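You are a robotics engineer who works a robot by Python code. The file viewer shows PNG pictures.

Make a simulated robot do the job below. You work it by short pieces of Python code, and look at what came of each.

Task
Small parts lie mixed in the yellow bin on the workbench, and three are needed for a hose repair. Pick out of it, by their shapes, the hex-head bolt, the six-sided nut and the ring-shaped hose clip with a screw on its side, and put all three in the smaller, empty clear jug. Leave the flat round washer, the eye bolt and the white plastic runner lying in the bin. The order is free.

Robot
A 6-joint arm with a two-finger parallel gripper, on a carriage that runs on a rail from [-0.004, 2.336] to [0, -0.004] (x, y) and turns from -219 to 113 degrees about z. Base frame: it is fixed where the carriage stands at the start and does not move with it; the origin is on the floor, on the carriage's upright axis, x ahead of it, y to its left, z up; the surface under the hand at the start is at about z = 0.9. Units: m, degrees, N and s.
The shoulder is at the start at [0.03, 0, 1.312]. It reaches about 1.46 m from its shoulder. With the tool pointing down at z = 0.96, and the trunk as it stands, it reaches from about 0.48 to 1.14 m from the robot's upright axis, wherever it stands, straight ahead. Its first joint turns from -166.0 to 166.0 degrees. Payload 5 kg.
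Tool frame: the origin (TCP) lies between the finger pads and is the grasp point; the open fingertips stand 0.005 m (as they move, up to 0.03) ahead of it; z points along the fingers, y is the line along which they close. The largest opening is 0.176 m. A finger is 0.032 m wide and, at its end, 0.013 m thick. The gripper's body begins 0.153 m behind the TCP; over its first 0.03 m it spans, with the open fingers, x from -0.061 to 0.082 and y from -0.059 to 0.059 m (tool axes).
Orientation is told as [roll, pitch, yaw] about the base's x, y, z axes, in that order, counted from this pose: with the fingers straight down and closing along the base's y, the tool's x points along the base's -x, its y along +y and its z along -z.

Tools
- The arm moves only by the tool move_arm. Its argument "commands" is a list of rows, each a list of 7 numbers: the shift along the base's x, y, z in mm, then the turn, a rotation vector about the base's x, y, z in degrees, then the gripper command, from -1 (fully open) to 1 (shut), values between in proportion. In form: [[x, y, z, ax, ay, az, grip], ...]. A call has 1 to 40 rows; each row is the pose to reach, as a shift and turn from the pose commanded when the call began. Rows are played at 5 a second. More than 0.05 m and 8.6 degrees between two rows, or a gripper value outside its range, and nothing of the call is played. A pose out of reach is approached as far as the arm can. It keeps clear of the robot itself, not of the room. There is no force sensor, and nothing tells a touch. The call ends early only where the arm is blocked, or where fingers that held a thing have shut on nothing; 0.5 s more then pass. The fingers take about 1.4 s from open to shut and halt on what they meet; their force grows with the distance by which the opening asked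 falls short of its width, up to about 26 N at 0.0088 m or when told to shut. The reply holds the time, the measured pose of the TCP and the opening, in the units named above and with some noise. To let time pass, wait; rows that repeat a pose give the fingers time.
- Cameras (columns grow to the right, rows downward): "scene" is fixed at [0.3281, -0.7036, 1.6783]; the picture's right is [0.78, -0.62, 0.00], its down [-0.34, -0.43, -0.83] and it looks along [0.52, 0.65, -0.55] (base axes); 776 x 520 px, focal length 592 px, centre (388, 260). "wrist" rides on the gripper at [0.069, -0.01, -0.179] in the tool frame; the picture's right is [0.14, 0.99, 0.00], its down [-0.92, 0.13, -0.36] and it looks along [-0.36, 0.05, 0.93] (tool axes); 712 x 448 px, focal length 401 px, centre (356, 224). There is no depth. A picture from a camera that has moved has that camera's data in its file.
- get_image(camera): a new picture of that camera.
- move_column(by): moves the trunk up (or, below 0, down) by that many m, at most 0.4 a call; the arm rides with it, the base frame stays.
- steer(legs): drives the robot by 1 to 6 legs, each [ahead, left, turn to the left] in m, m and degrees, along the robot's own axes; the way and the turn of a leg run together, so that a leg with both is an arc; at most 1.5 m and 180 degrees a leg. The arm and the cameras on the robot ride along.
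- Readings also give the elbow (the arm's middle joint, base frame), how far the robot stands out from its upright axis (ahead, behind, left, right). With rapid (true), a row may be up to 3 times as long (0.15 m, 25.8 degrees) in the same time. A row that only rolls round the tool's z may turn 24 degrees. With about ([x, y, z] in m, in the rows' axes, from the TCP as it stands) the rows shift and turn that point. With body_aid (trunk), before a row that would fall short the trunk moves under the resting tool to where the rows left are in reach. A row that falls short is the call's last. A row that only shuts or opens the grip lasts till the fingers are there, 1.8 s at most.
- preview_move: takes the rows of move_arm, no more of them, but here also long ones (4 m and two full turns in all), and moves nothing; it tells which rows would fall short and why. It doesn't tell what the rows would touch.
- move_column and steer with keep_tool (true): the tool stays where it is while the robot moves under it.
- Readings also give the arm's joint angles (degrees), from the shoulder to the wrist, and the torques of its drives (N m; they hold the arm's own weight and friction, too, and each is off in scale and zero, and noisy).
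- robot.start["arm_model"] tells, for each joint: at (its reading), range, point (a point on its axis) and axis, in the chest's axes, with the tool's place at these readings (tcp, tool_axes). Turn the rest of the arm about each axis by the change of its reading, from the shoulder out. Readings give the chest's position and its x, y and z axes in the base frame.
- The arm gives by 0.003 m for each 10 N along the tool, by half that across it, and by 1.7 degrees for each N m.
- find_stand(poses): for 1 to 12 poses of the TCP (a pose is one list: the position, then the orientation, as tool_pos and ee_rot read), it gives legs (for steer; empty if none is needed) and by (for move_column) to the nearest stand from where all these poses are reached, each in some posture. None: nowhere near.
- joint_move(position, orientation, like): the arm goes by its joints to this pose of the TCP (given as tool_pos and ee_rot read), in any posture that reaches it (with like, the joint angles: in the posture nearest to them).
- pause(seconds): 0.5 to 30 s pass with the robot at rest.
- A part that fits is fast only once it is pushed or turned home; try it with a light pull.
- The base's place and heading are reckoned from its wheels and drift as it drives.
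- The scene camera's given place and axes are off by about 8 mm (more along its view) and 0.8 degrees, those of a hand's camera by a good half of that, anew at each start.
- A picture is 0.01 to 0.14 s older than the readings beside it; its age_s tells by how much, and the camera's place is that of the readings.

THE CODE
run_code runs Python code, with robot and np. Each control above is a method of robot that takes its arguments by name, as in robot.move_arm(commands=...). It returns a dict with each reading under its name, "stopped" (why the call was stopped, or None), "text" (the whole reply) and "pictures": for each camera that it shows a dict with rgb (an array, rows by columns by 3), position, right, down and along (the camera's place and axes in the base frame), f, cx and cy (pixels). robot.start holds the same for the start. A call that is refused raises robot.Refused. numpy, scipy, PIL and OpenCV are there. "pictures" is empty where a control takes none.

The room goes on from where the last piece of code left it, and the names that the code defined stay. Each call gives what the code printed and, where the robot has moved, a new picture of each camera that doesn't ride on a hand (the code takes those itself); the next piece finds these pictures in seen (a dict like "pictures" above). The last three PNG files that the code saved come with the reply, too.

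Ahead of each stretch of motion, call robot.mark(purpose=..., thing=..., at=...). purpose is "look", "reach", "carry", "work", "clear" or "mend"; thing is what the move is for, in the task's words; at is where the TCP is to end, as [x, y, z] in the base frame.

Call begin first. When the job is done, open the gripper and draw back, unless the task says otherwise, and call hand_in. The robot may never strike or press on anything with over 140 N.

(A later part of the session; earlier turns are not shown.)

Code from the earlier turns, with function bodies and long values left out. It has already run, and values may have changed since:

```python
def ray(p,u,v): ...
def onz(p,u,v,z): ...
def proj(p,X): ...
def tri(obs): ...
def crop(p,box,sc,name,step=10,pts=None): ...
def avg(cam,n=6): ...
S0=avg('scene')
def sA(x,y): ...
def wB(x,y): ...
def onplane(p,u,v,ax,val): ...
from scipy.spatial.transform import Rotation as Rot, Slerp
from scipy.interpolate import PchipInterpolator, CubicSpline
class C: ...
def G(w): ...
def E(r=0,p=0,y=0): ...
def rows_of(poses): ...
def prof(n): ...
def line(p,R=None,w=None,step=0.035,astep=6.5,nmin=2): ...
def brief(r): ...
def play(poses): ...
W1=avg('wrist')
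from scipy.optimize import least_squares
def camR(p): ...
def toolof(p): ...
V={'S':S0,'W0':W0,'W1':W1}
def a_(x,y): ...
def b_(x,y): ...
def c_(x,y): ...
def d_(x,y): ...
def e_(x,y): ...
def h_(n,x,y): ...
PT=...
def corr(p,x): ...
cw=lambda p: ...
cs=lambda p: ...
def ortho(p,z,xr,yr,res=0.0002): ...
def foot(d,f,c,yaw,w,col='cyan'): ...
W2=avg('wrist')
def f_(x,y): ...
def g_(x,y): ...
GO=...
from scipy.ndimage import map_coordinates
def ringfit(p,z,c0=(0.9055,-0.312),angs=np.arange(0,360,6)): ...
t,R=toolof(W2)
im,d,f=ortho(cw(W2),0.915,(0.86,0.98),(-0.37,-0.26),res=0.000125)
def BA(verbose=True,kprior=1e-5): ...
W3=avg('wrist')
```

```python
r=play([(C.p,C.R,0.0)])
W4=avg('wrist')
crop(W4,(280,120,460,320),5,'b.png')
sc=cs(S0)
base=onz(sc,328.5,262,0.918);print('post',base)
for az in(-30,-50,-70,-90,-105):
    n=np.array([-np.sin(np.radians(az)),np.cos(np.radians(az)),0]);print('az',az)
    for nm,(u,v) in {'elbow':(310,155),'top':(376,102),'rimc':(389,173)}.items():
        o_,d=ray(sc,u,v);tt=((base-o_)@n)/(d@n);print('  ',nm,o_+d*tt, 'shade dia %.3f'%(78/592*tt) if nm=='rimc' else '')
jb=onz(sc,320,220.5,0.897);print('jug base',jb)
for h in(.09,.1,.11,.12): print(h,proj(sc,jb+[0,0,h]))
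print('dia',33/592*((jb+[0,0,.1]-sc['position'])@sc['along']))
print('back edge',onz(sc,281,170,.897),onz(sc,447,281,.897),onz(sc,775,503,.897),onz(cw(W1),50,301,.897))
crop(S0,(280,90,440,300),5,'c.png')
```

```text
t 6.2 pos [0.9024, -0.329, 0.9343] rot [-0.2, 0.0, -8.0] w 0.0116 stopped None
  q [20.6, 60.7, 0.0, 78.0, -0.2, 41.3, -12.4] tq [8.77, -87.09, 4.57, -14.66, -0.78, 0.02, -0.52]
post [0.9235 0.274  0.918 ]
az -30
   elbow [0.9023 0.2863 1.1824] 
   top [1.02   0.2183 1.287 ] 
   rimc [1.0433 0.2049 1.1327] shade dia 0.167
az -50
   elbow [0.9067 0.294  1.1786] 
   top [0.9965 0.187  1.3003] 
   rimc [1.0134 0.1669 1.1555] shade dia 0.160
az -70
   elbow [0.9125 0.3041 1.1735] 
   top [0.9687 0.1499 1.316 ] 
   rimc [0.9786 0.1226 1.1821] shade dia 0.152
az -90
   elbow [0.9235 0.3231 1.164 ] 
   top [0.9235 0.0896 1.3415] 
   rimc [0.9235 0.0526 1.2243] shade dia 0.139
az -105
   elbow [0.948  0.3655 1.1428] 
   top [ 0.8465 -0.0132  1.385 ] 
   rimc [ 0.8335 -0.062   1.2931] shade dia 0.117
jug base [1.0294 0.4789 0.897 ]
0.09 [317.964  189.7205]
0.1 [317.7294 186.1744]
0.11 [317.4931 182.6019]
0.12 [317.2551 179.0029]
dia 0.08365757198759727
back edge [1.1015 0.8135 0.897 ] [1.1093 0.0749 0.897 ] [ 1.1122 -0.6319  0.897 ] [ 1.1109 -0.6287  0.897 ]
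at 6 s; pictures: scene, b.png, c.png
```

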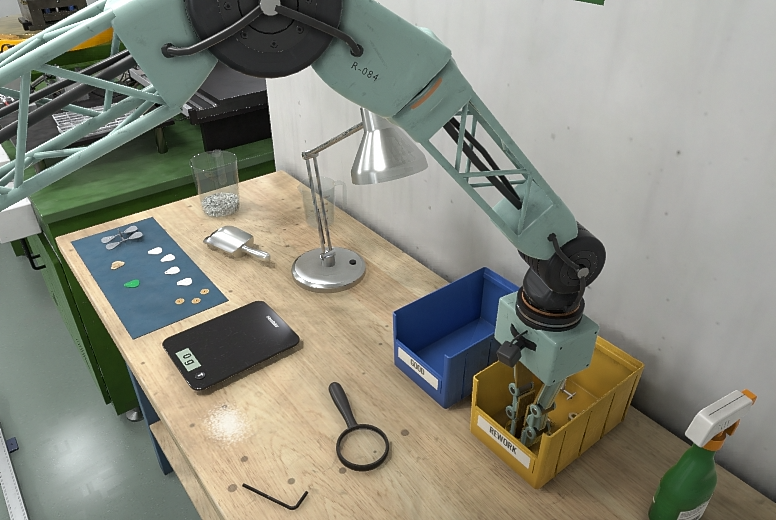

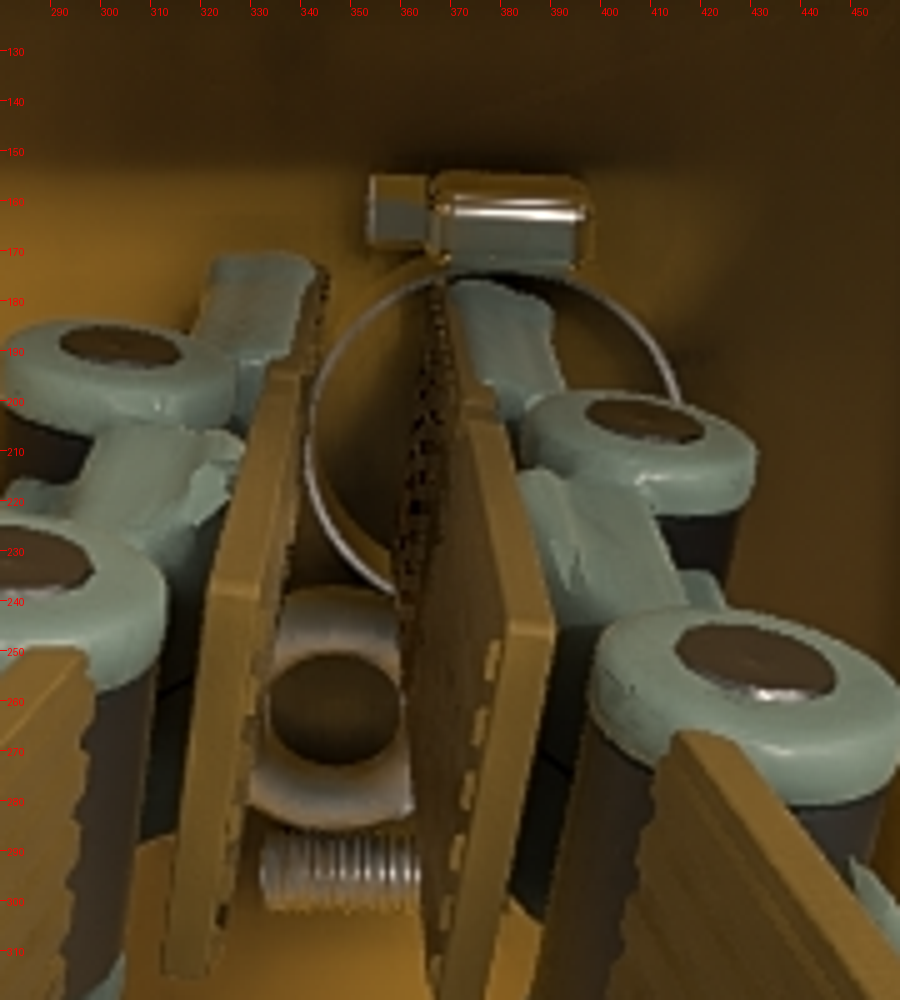

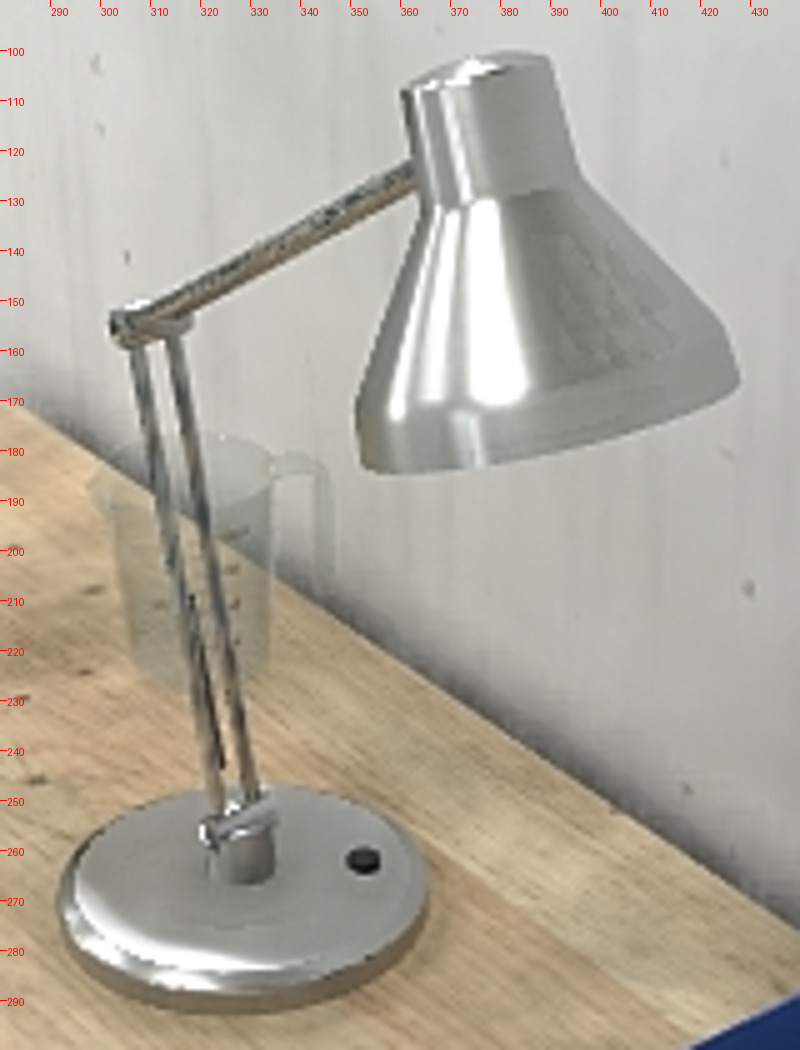

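```python
def curve(wps,R=None,w=None,step=0.044,astep=7.5,rspan=(0,1),wspan=(0,1),ramp=3):
    Pn=np.array([C.p]+[np.array(q,float) for q in wps]);d=np.r_[0,np.cumsum(np.linalg.norm(np.diff(Pn,axis=0),axis=1))]
    sp=PchipInterpolator(d,Pn);u=np.linspace(0,d[-1],2000);Q=sp(u);L=np.r_[0,np.cumsum(np.linalg.norm(np.diff(Q,axis=0),axis=1))]
    R=C.R if R is None else R;w=C.w if w is None else w;rv=(R*C.R.inv()).as_rotvec(degrees=True)
    ss=lambda x,a:(lambda t:t*t*(3-2*t))(np.clip((x-a[0])/(a[1]-a[0]),0,1))
    for n in range(2,200):
        i=np.arange(n)+0.5;v=np.sin(np.minimum(1,np.minimum(i,n-i)/ramp)*np.pi/2);fr=np.cumsum(v)/v.sum()
        if (v/v.sum()).max()*L[-1]<=step and np.diff(np.r_[0,ss(fr,rspan)]).max()*np.linalg.norm(rv)<=astep: break
    return [(sp(np.interp(x*L[-1],L,u)),Rot.from_rotvec(rv*ss(x,rspan),degrees=True)*C.R,C.w+(w-C.w)*ss(x,wspan)) for x in fr]
robot.mark(purpose='carry',thing='hose clip',at=[1.025,0.472,1.01])
r=play(curve([[0.902,-0.3296,0.99],[0.88,-0.328,1.06]],step=0.035,ramp=2))
W5=avg('wrist');S5=avg('scene')
crop(W5,(0,0,712,448),2,'a.png',step=50)
crop(S5,(440,300,640,500),5,'b.png')
```

```text
t 7.9 pos [0.8795, -0.3265, 1.0599] rot [-0.1, 0.0, -8.0] w 0.0116 stopped None
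  q [21.0, 51.4, 0.0, 81.7, -0.2, 46.7, -12.9] tq [6.81, -84.97, 4.5, -15.28, -0.79, -0.12, -0.47]
at 8 s; pictures: scene, a.png, b.png
```

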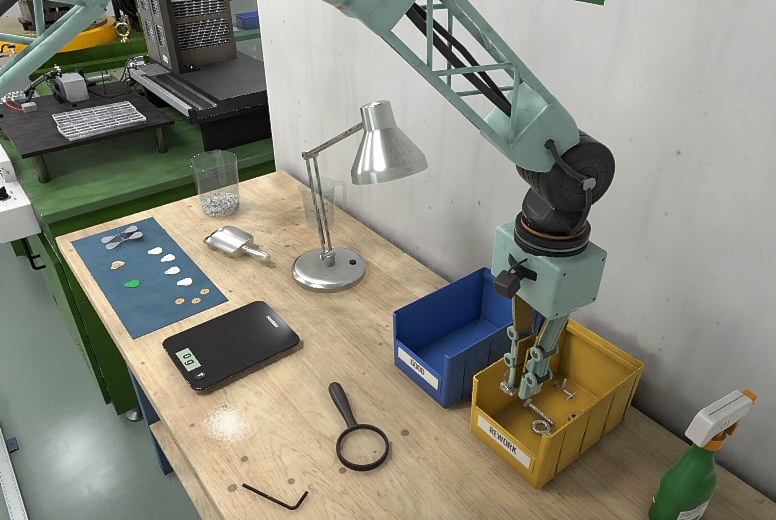

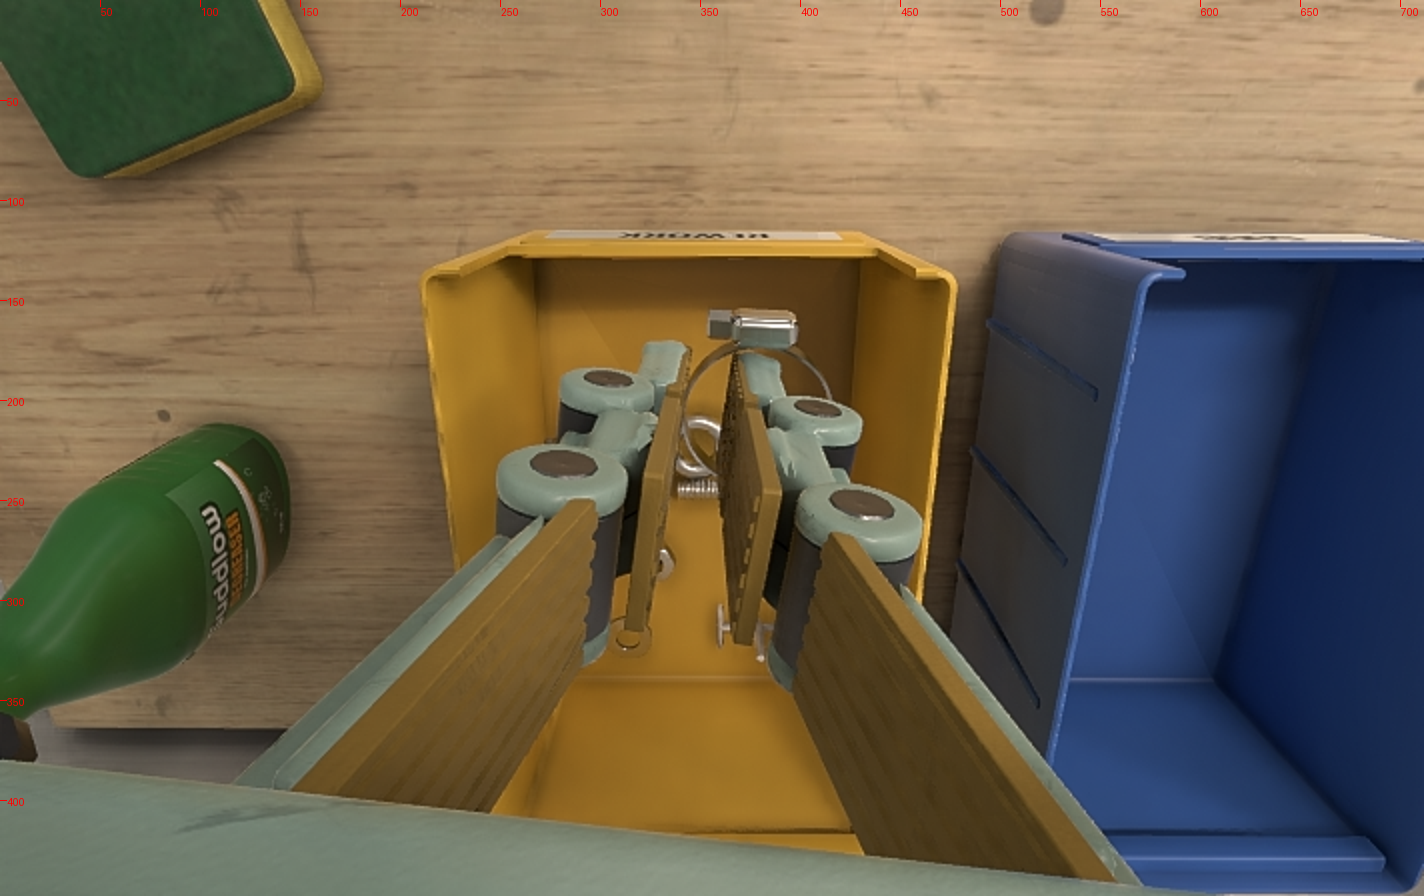

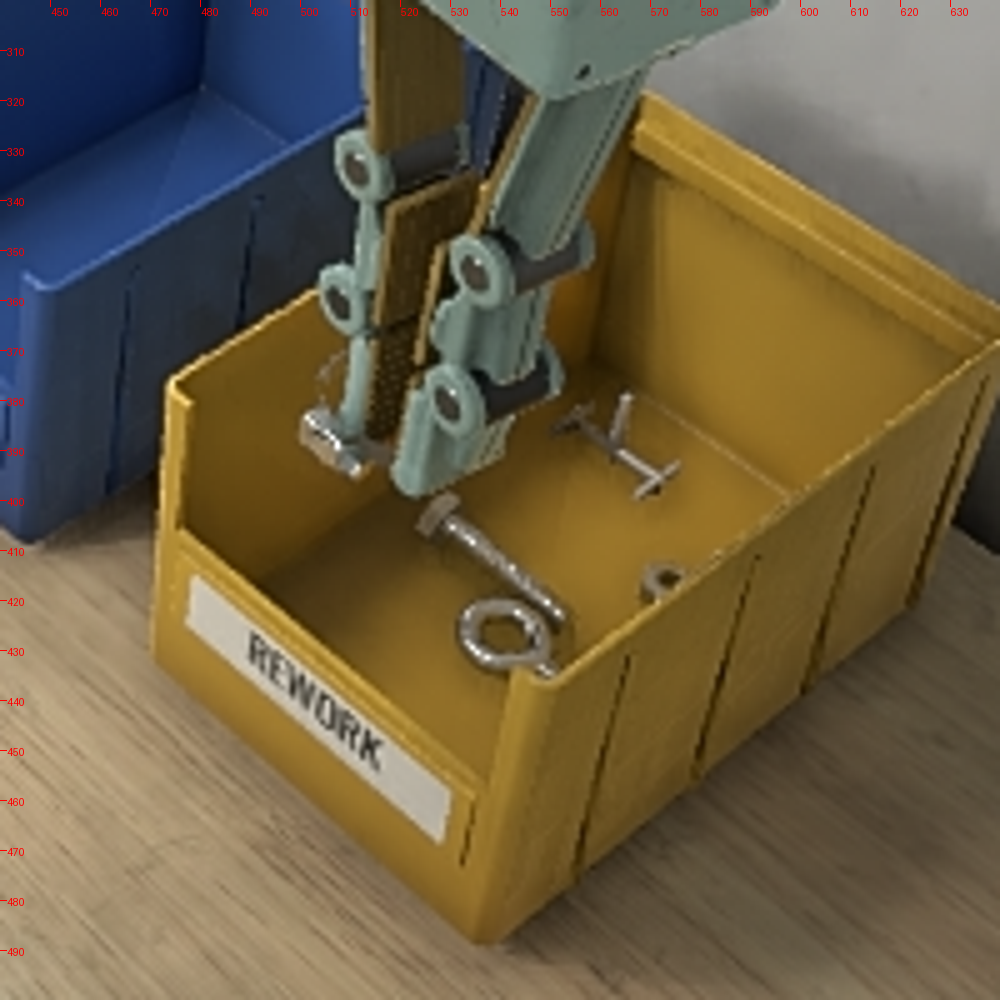

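```python
ps=curve([[0.77,-0.27,1.09],[0.67,-0.08,1.10],[0.67,0.17,1.10],[0.76,0.39,1.10],[0.89,0.475,1.095],[1.02,0.472,1.08]],E(0,-8,-8),rspan=(0.1,0.9))
pv=robot.preview_move(commands=rows_of(ps));print(len(ps),pv['text'])
if 'every row' in pv['text']:
    robot.mark(purpose='carry',thing='hose clip',at=[1.02,0.472,1.08])
    r=play(ps)
    W6=avg('wrist');S6=avg('scene')
    crop(W6,(0,0,712,448),2,'a.png',step=50)
    crop(S6,(260,110,380,250),7,'b.png')
```

```text
28 every row is in reach
t 13.9 pos [1.0185, 0.4727, 1.0789] rot [0.0, -8.1, -8.0] w 0.0116 stopped None
  q [-27.0, 64.7, 0.0, 47.9, -5.4, 60.8, 37.3] tq [5.1, -95.48, 5.42, -20.77, -0.71, -0.19, -0.41]
at 14 s; pictures: scene, a.png, b.png
```

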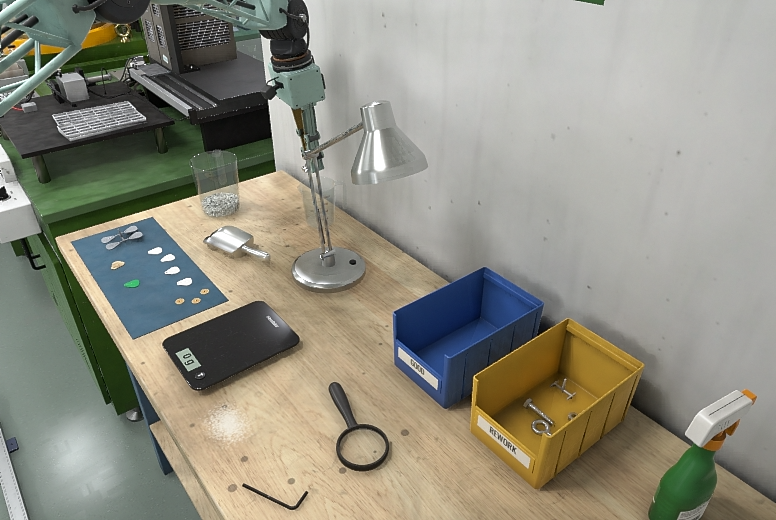

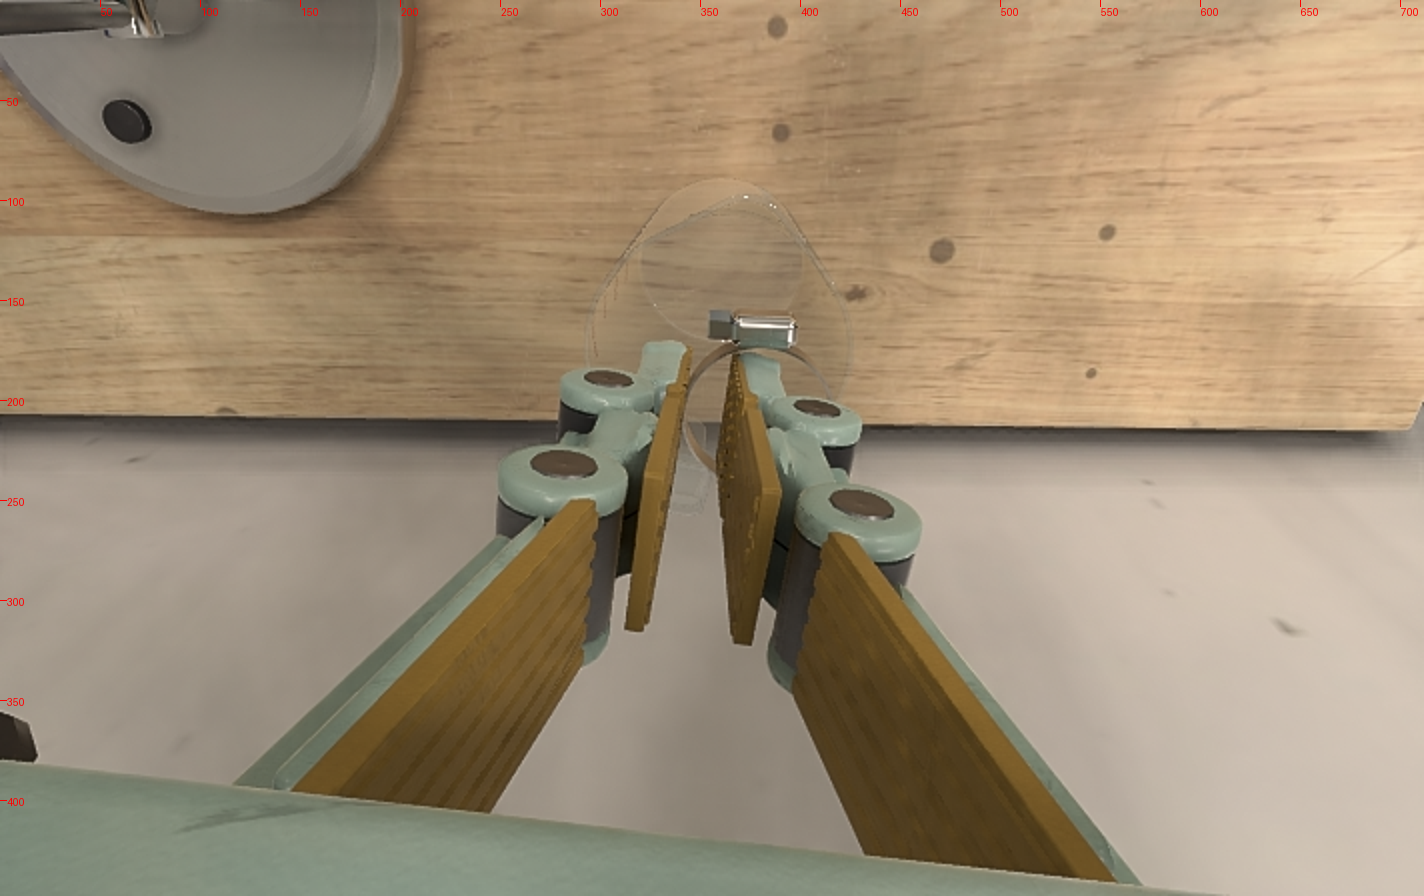

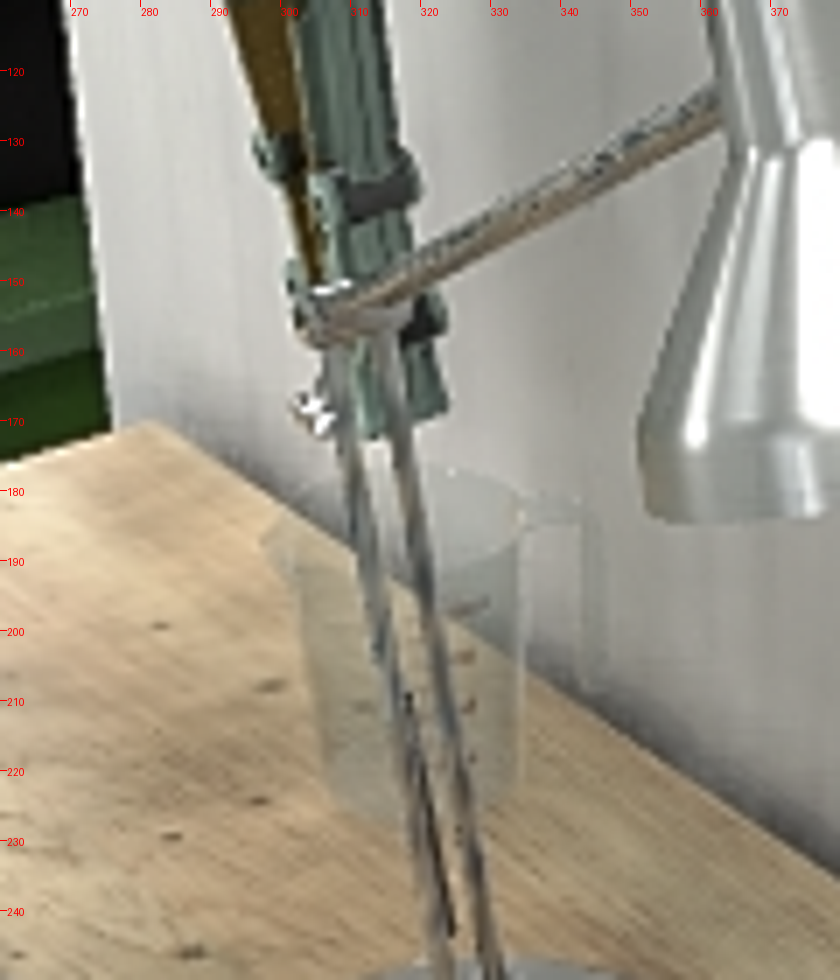

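```python
V['W6']=W6
def i_(x,y): return ('S',280+x/11,160+y/11)
PT['k6']=[h_('W6',781,133),i_(187,709)]
PT['k7']=[h_('W6',777,27),i_(49,766)]
PT['k8']=[h_('W6',942,251),i_(205,527)]
PT['k9']=[h_('W6',1107,232.5),i_(32,434)]
PT['button']=[h_('W6',126,121),('S',280+363/5,90+859/5)]
PT['Jspout']=[h_('W6',757,196),i_(188,300)]
X,P,o=BA()
w6=cw(W6);sc=cs(S0)
def circ(c,r,z,n=48): 
    a=np.linspace(0,2*np.pi,n,endpoint=False);return np.stack([c[0]+r*np.cos(a),c[1]+r*np.sin(a),np.full(n,z)],1)
def cfit(pts):
    pts=np.array(pts)[:,:2];return least_squares(lambda x:np.linalg.norm(pts-x[:2],axis=1)-x[2],[*pts.mean(0),.04]).x
print('floor',cfit([onz(w6,u/2,v/2,0.902) for u,v in[(641,262),(802,262),(660,308),(690,333),(790,303)]]))
for z in(0.99,1.0,1.01,1.02):
    print(z,cfit([onz(w6,u/2,v/2,z) for u,v in[(586,345),(595,298),(622,255),(853,345),(836,286),(849,385)]]),onz(sc,317.3,184.5,z))
crop(W6,(280,80,440,270),6,'a.png')
```

```text
chi2 43.93650069782551 dof 116 k [-0. -0.] [0. 0.]
[('washer', 'W0', array([-2.022 ,  1.3888]))]
scene [ 0.     -0.0019  0.0115] [-0.1147 -0.0704 -0.4105] wrist [ 0.0017  0.0027 -0.0058] [ 0.0644  0.1295 -0.2257] sd [0.0003 0.0006 0.0009] [0.1263 0.0857 0.0747]
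geom [0.0156 0.0166 0.0182 0.0426 0.0921 0.0196 0.8964] [0.0003 0.0005 0.0003 0.0009 0.001  0.0003 0.0013] [0.0214, 0.0618, 0.176] [0.0286 0.0299 0.0051] [0.0007 0.0004 0.0004]
eye [ 0.9418 -0.3321  0.9069] [0.0009 0.0005 0.0016]
nut [ 1.0026 -0.3523  0.9087] [0.0011 0.0005 0.0016]
runtip [ 1.0374 -0.3025  0.9331] [0.0014 0.0006 0.0018]
btip [ 0.9623 -0.341   0.9089] [0.001  0.0005 0.0016]
bhead [ 0.9611 -0.2872  0.9125] [0.0011 0.0007 0.0019]
cFR [ 0.847  -0.4055  1.0194] [0.0007 0.0009 0.0017]
cFL [ 0.8467 -0.26    1.0222] [0.0007 0.0013 0.0026]
cBR [ 1.0765 -0.4049  1.0221] [0.0038 0.0013 0.0038]
washer [ 1.0446 -0.3668  0.9071] [0.0014 0.0006 0.0019]
screw [ 0.8813 -0.3273  0.9114] [0.0015 0.0005 0.0074]
button [0.9683 0.2406 0.919 ] [0.0009 0.001  0.0013]
Jspout [0.9769 0.4867 1.0082] [0.0015 0.0011 0.0045]
floor [1.0287 0.4759 0.0357]
0.99 [1.036  0.4755 0.0475] [1.0437 0.5012 0.99  ]
1.0 [1.0318 0.4756 0.0457] [1.0333 0.4837 1.    ]
1.01 [1.0276 0.4757 0.0439] [1.0229 0.4662 1.01  ]
1.02 [1.0235 0.4758 0.0421] [1.0125 0.4487 1.02  ]
at 14 s; pictures: a.png
```

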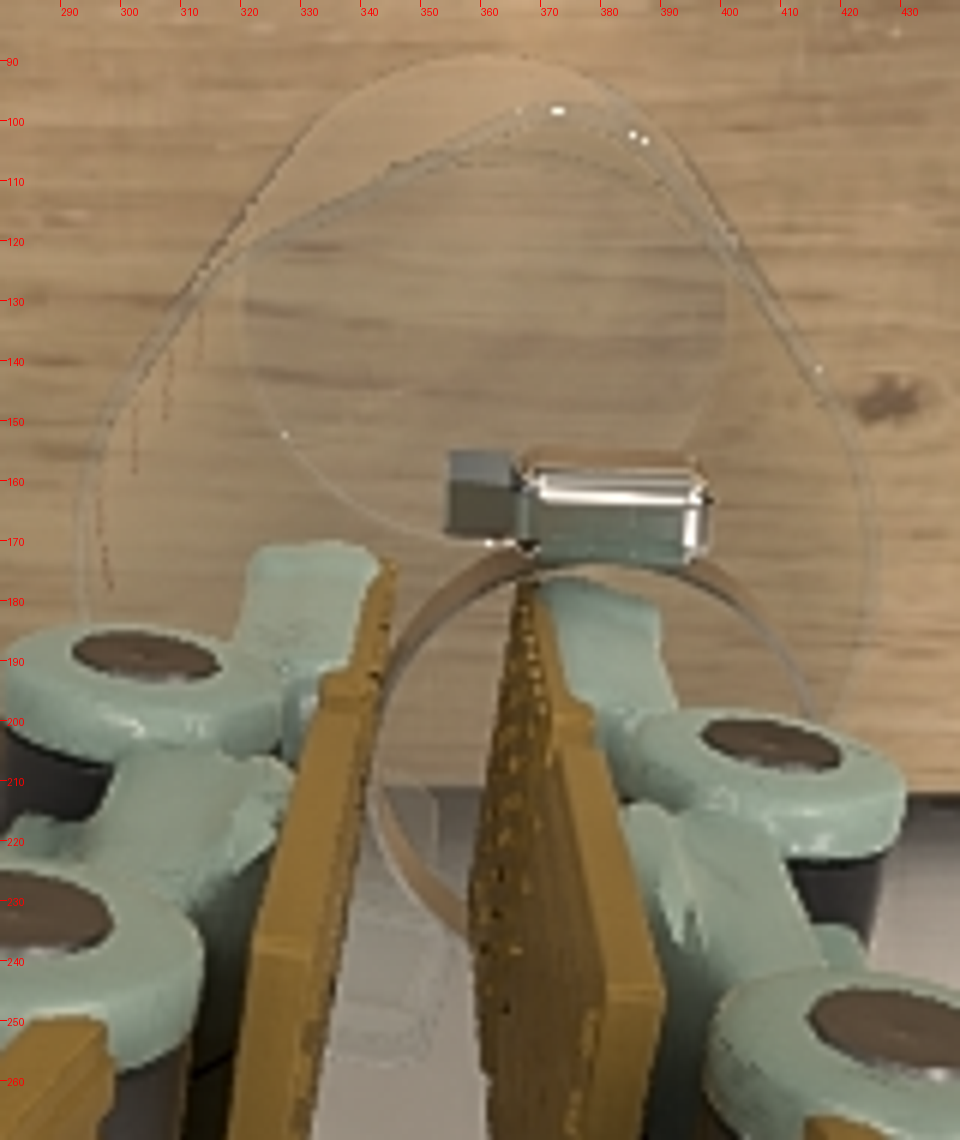

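```python
robot.mark(purpose='carry',thing='hose clip',at=[1.027,0.4675,1.008])
r=play(curve([[1.027,0.4675,1.008]],step=0.025,ramp=2))
W7=avg('wrist');crop(W7,(230,70,490,300),4,'a.png')
robot.mark(purpose='clear',thing='hose clip',at=[1.027,0.4675,1.008])
r=play([(C.p,C.R,0.024)])
W8=avg('wrist');S8=avg('scene')
crop(W8,(230,70,490,300),4,'b.png');crop(S8,(260,110,380,250),7,'c.png')
```

```text
t 15.4 pos [1.0256, 0.4681, 1.0077] rot [-0.1, -8.1, -8.0] w 0.0116 stopped None
  q [-26.6, 68.5, 0.0, 48.1, -5.6, 56.8, 37.4] tq [7.49, -93.14, 4.24, -18.68, -0.51, -0.44, -0.44]
t 15.9 pos [1.0256, 0.4681, 1.008] rot [-0.1, -8.1, -8.0] w 0.0239 stopped None
  q [-26.6, 68.5, 0.0, 48.1, -5.6, 56.9, 37.4] tq [7.7, -95.28, 5.75, -19.2, -0.87, -0.42, -0.29]
at 16 s; pictures: scene, a.png, b.png, c.png
```

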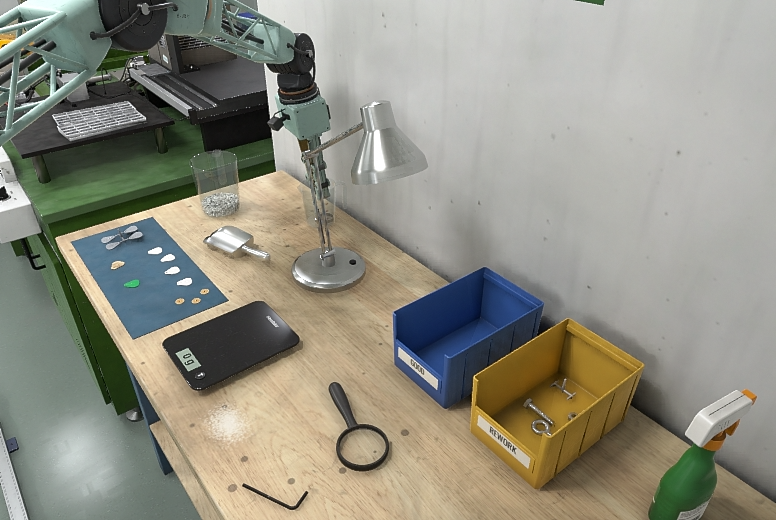

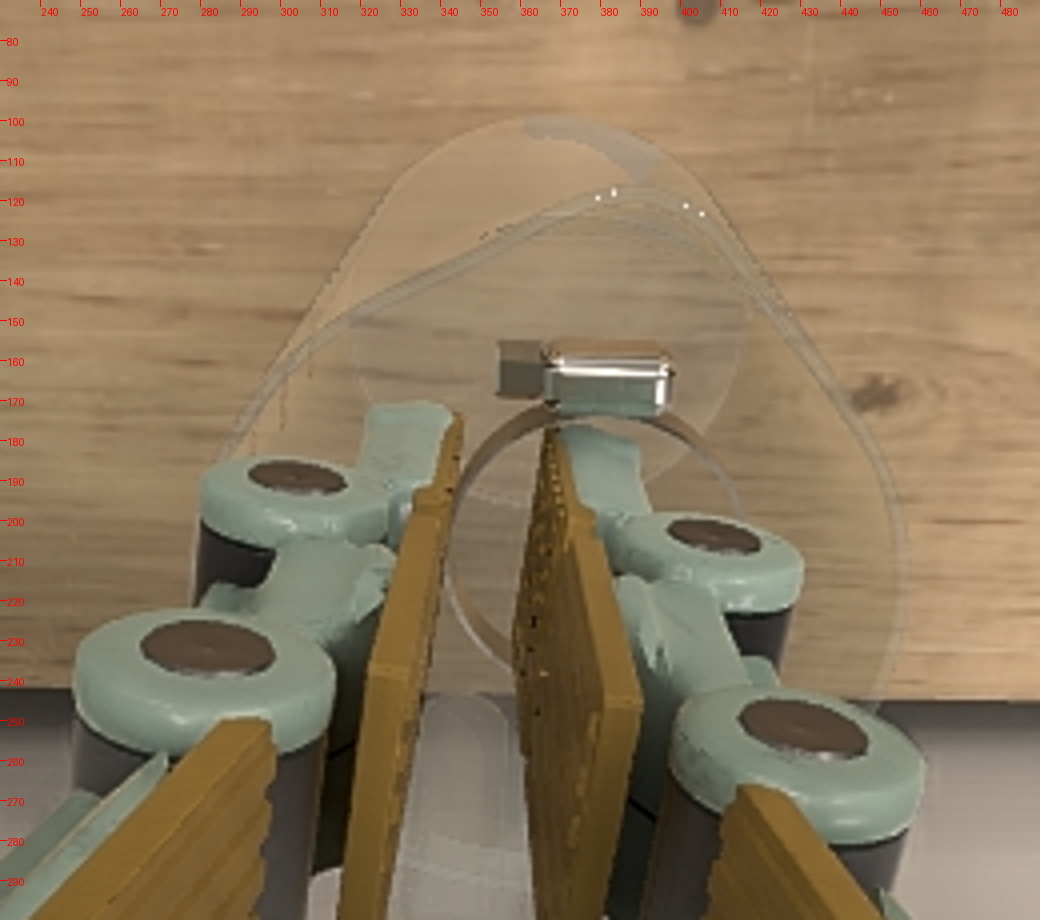

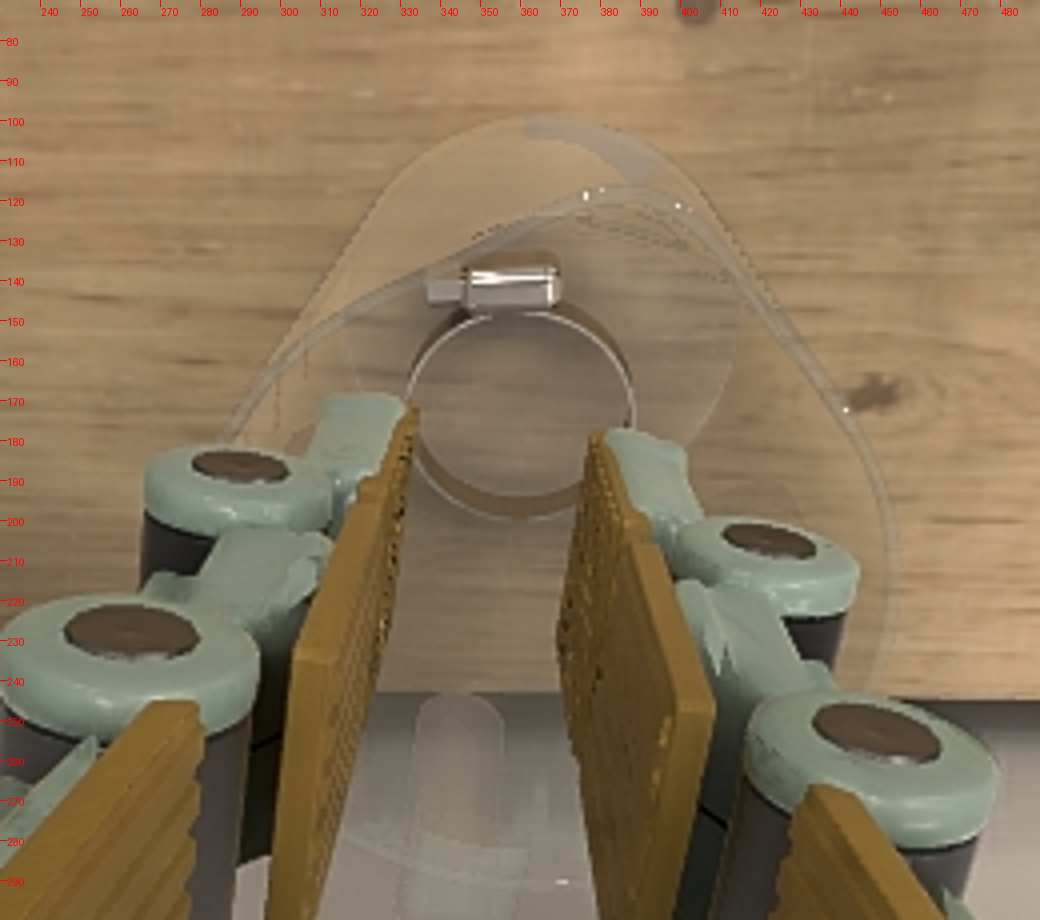

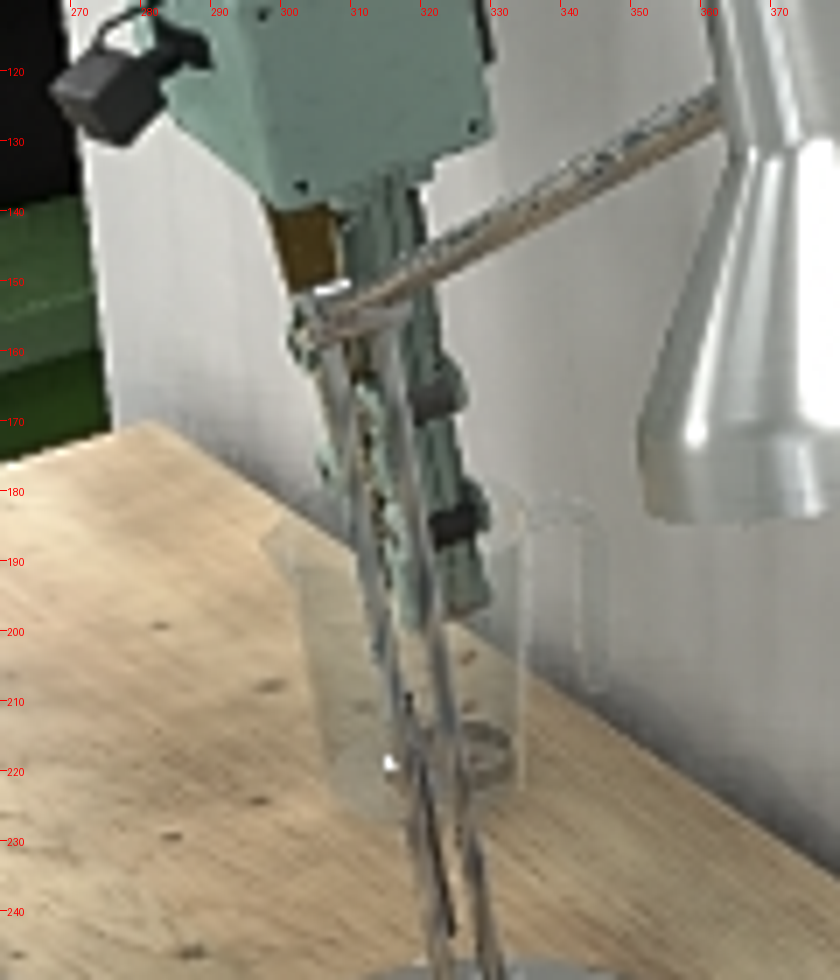

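```python
w7=cw(W7);w8=cw(W8)
for z in(1.0,1.005,1.01,1.015):
    print(z,cfit([onz(w6,u/2,v/2,z) for u,v in[(586,345),(595,298),(622,255),(853,345),(836,286),(849,385)]]),
      cfit([onz(w7,230+u/4,70+v/4,z) for u,v in[(191,580),(220,450),(280,355),(910,560),(878,440),(885,695)]]),
      cfit([onz(w8,230+u/4,70+v/4,z) for u,v in[(218,440),(278,352),(900,560),(872,440),(887,660),(545,890),(380,852)]]))
robot.mark(purpose='clear',thing='hose clip',at=[1.02,0.4685,1.07])
r=play(curve([[1.02,0.4685,1.07]],step=0.035,ramp=1.5))
ps=curve([[0.90,0.47,1.10],[0.77,0.385,1.10],[0.69,0.17,1.10],[0.69,-0.08,1.10],[0.79,-0.275,1.10],[0.92,-0.308,1.08],[0.9615,-0.302,1.02],[0.9615,-0.295,0.965]],E(0,0,90),0.03,rspan=(0.08,0.8),wspan=(0.1,0.15))
pv=robot.preview_move(commands=rows_of(ps));print(len(ps),pv['text'])
if 'every row' in pv['text']:
    robot.mark(purpose='reach',thing='hex-head bolt',at=[0.9615,-0.295,0.965])
    r=play(ps)
    W9=avg('wrist');S9=avg('scene')
    crop(W9,(0,0,712,448),2,'a.png',step=50)
    t,R=toolof(W9);print(t)
    im,d,f=ortho(cw(W9),0.911,(0.90,1.07),(-0.41,-0.25),res=0.00018)
    foot(d,f,t,90,r['grip_width']);im.save('b.png')
```

```text
1.0 [1.0318 0.4756 0.0457] [1.0312 0.4763 0.0462] [1.0313 0.4752 0.0461]
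1.005 [1.0297 0.4756 0.0448] [1.0284 0.4762 0.045 ] [1.0285 0.4751 0.0449]
1.01 [1.0276 0.4757 0.0439] [1.0257 0.4761 0.0437] [1.0258 0.4751 0.0436]
1.015 [1.0256 0.4757 0.043 ] [1.0229 0.4761 0.0424] [1.023  0.4751 0.0423]
t 16.8 pos [1.0185, 0.4694, 1.0703] rot [0.0, -8.3, -8.0] w 0.0239 stopped None
  q [-26.8, 64.7, 0.0, 49.2, -5.4, 59.4, 37.3] tq [7.78, -96.09, 4.61, -20.12, -0.89, -0.59, -0.48]
31 every row is in reach
t 23.5 pos [0.9605, -0.2948, 0.9647] rot [0.1, 0.0, 90.0] w 0.0295 stopped None
  q [17.6, 62.1, 0.0, 69.5, 0.0, 48.4, -107.6] tq [5.99, -87.35, 5.65, -16.96, -0.36, -0.15, -0.21]
[ 0.9617 -0.2942  0.9655]
at 23 s; pictures: scene, a.png, b.png
```

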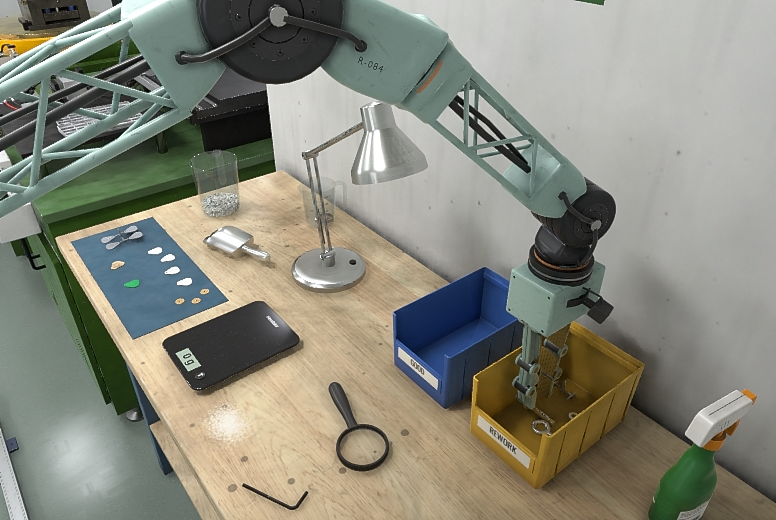

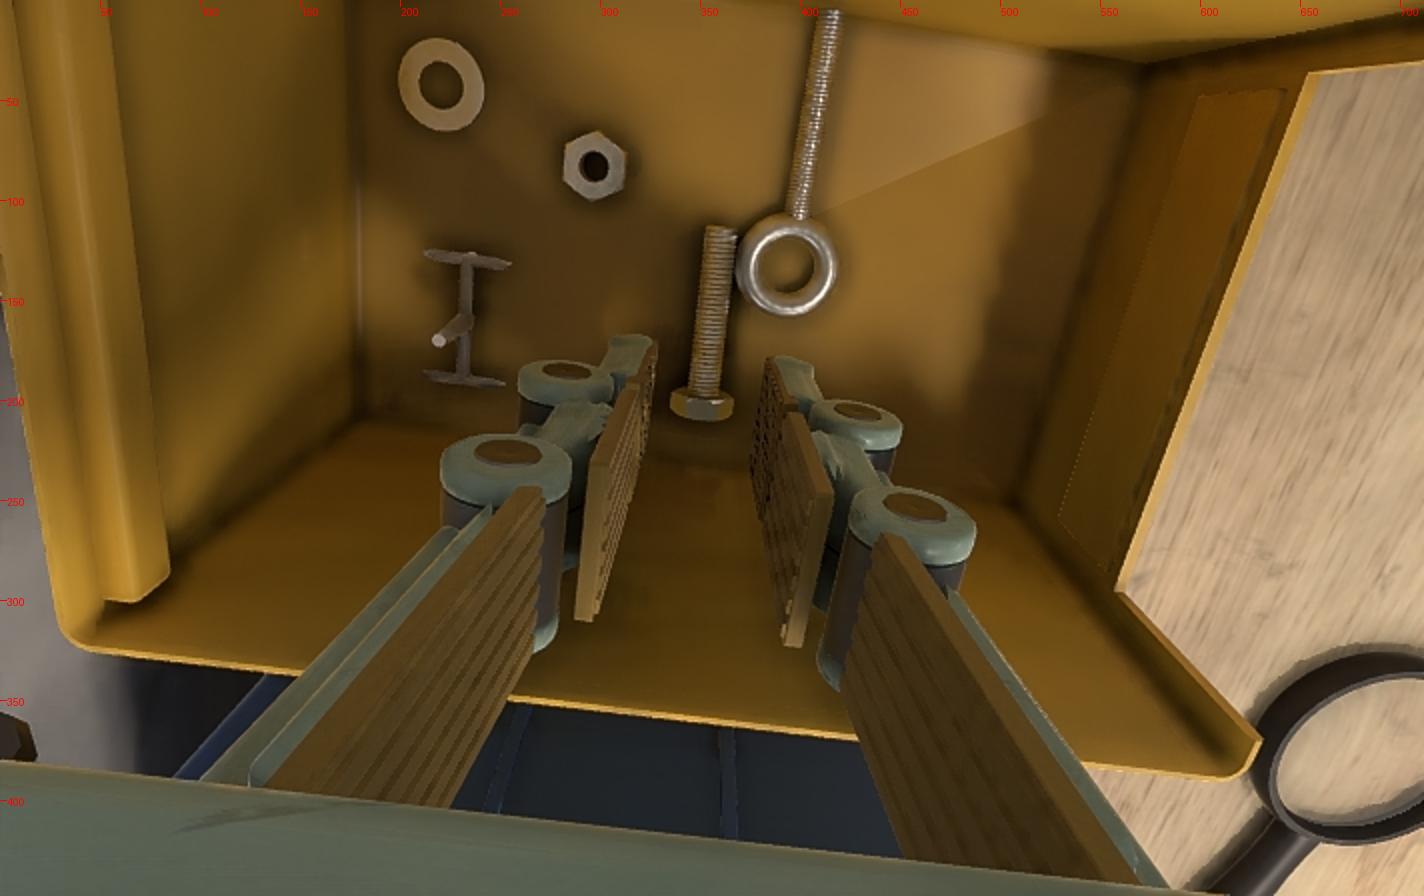

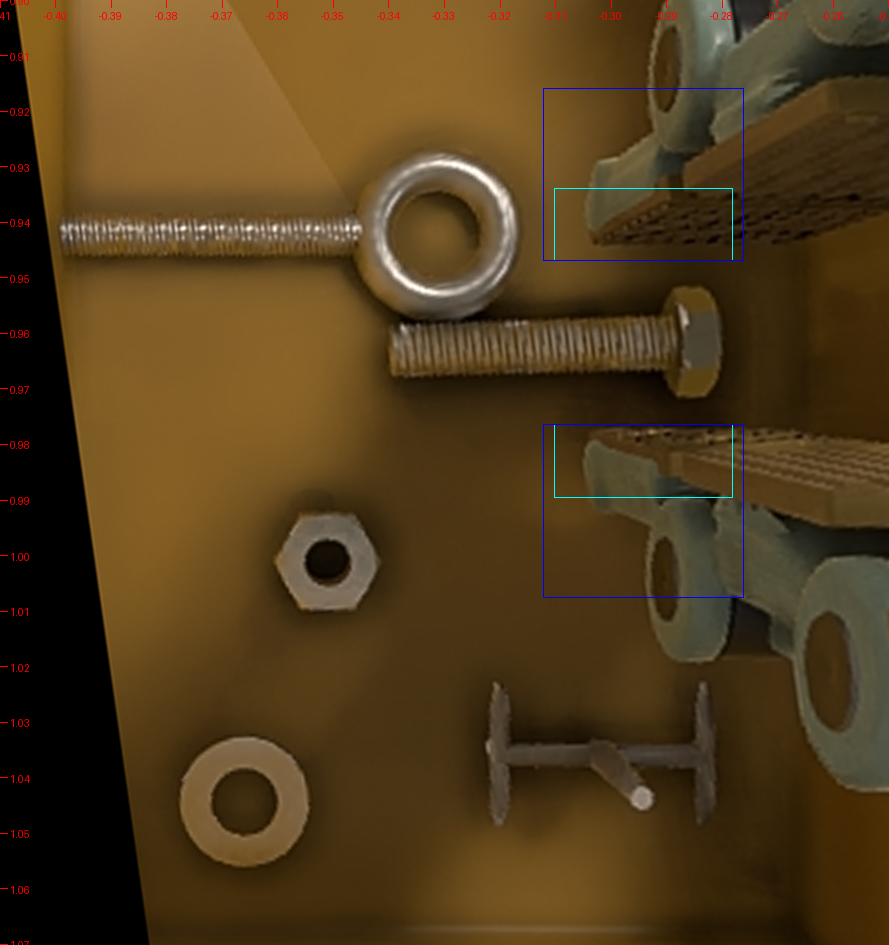

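```python
V['W9']=W9
PT['eye'].append(h_('W9',786.5,265.5));PT['nut'].append(h_('W9',594,166));PT['washer'].append(h_('W9',441,85));PT['runtip'].append(h_('W9',439,341));PT['bhead'].append(h_('W9',702,404));PT['btip'].append(h_('W9',720.5,227))
X,P,o=BA()
if abs(P['bhead'][2]-0.9125)<0.0025:
    robot.mark(purpose='reach',thing='hex-head bolt',at=[0.9615,-0.295,0.935])
    ps=line([0.9615,-0.295,0.935],step=0.014)
    r=play(ps+[(ps[-1][0],ps[-1][1],0.0)])
    W10=avg('wrist');crop(W10,(230,70,490,300),4,'a.png')
```

```text
chi2 61.278970937876984 dof 128 k [-0. -0.] [0. 0.]
[('btip', 'W1', array([-0.235 ,  1.8942])), ('washer', 'W0', array([-3.007 ,  1.1578]))]
scene [-0.0003 -0.0014  0.0119] [-0.0764 -0.0711 -0.4521] wrist [ 0.0017  0.0024 -0.0061] [ 0.002   0.1415 -0.2299] sd [0.0003 0.0005 0.0008] [0.1091 0.0828 0.0737]
geom [0.0157 0.0168 0.0182 0.043  0.0924 0.0195 0.8968] [0.0003 0.0004 0.0003 0.0009 0.0009 0.0003 0.0012] [0.0214, 0.0618, 0.176] [0.0286 0.0299 0.0051] [0.0007 0.0004 0.0004]
eye [ 0.942  -0.3318  0.907 ] [0.0005 0.0004 0.0012]
nut [ 1.0013 -0.352   0.9109] [0.0006 0.0004 0.0013]
runtip [ 1.0361 -0.3023  0.9352] [0.0008 0.0005 0.0013]
btip [ 0.9631 -0.3405  0.9081] [0.0005 0.0004 0.0012]
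bhead [ 0.9613 -0.2868  0.9126] [0.0006 0.0005 0.0013]
cFR [ 0.8469 -0.4052  1.0198] [0.0006 0.0008 0.0016]
cFL [ 0.8466 -0.2598  1.0226] [0.0007 0.0013 0.0026]
cBR [ 1.0762 -0.4046  1.0229] [0.0037 0.0012 0.0038]
washer [ 1.0457 -0.3668  0.9064] [0.0008 0.0005 0.0015]
screw [ 0.8813 -0.327   0.9117] [0.0014 0.0004 0.0073]
button [0.9682 0.241  0.9194] [0.0008 0.001  0.0012]
Jspout [0.9766 0.4869 1.0087] [0.0014 0.0011 0.0045]
t 25.1 pos [0.9607, -0.2947, 0.9346] rot [0.0, 0.0, 90.0] w 0.0195 stopped None
  q [17.6, 63.9, 0.0, 69.4, 0.0, 46.7, -107.6] tq [6.55, -89.78, 3.69, -15.67, -0.51, -0.2, -0.32]
at 25 s; pictures: scene, a.png
```

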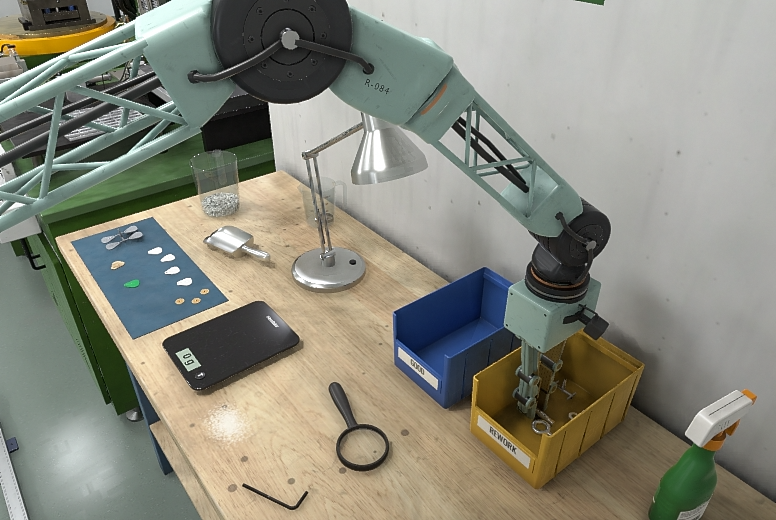

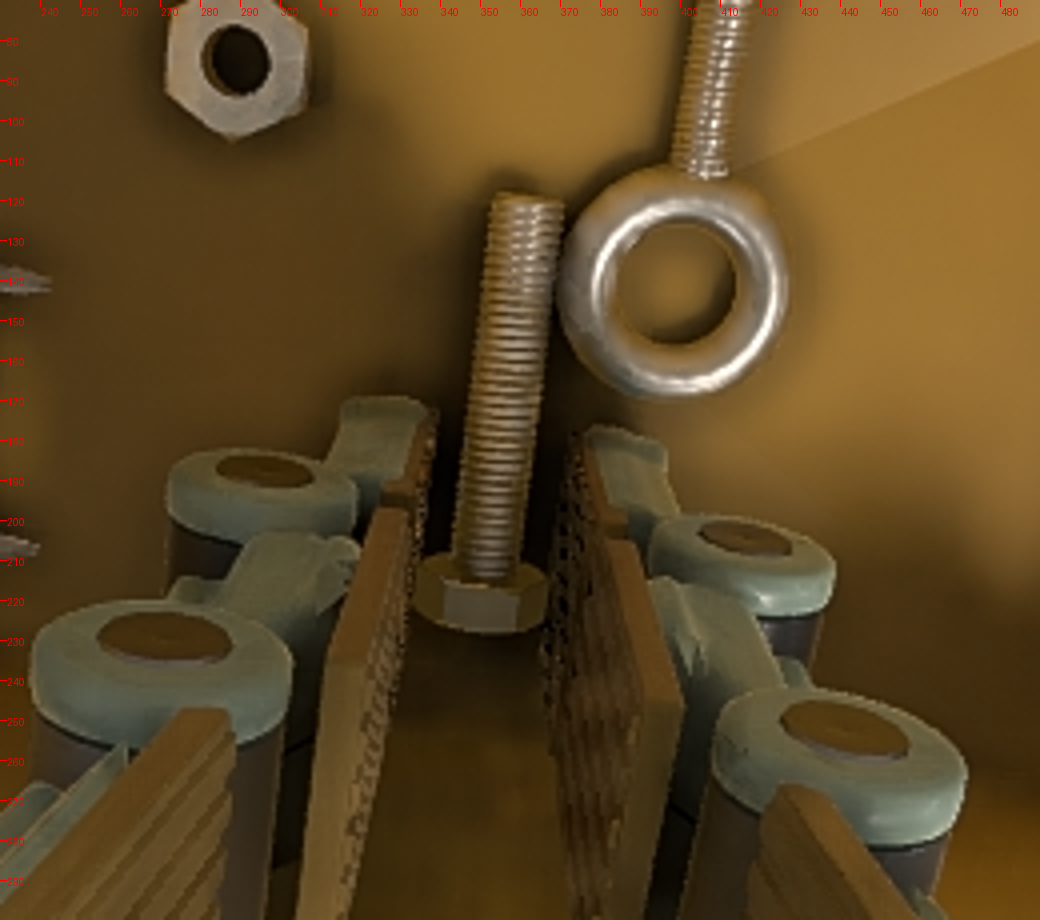

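```python
robot.mark(purpose='carry',thing='hex-head bolt',at=[0.94,-0.305,1.075])
r=play(curve([[0.9615,-0.297,0.99],[0.94,-0.305,1.075]],step=0.033,ramp=2))
W11=avg('wrist');S11=avg('scene');crop(W11,(230,70,490,300),4,'a.png');crop(S11,(480,280,660,480),5,'b.png')
```

```text
t 26.8 pos [0.9396, -0.3046, 1.0753] rot [0.0, -0.1, 90.0] w 0.0195 stopped None
  q [18.5, 54.5, 0.0, 72.1, 0.1, 53.4, -108.6] tq [8.94, -88.4, 4.36, -17.63, -0.32, -0.24, -0.57]
at 27 s; pictures: scene, a.png, b.png
```

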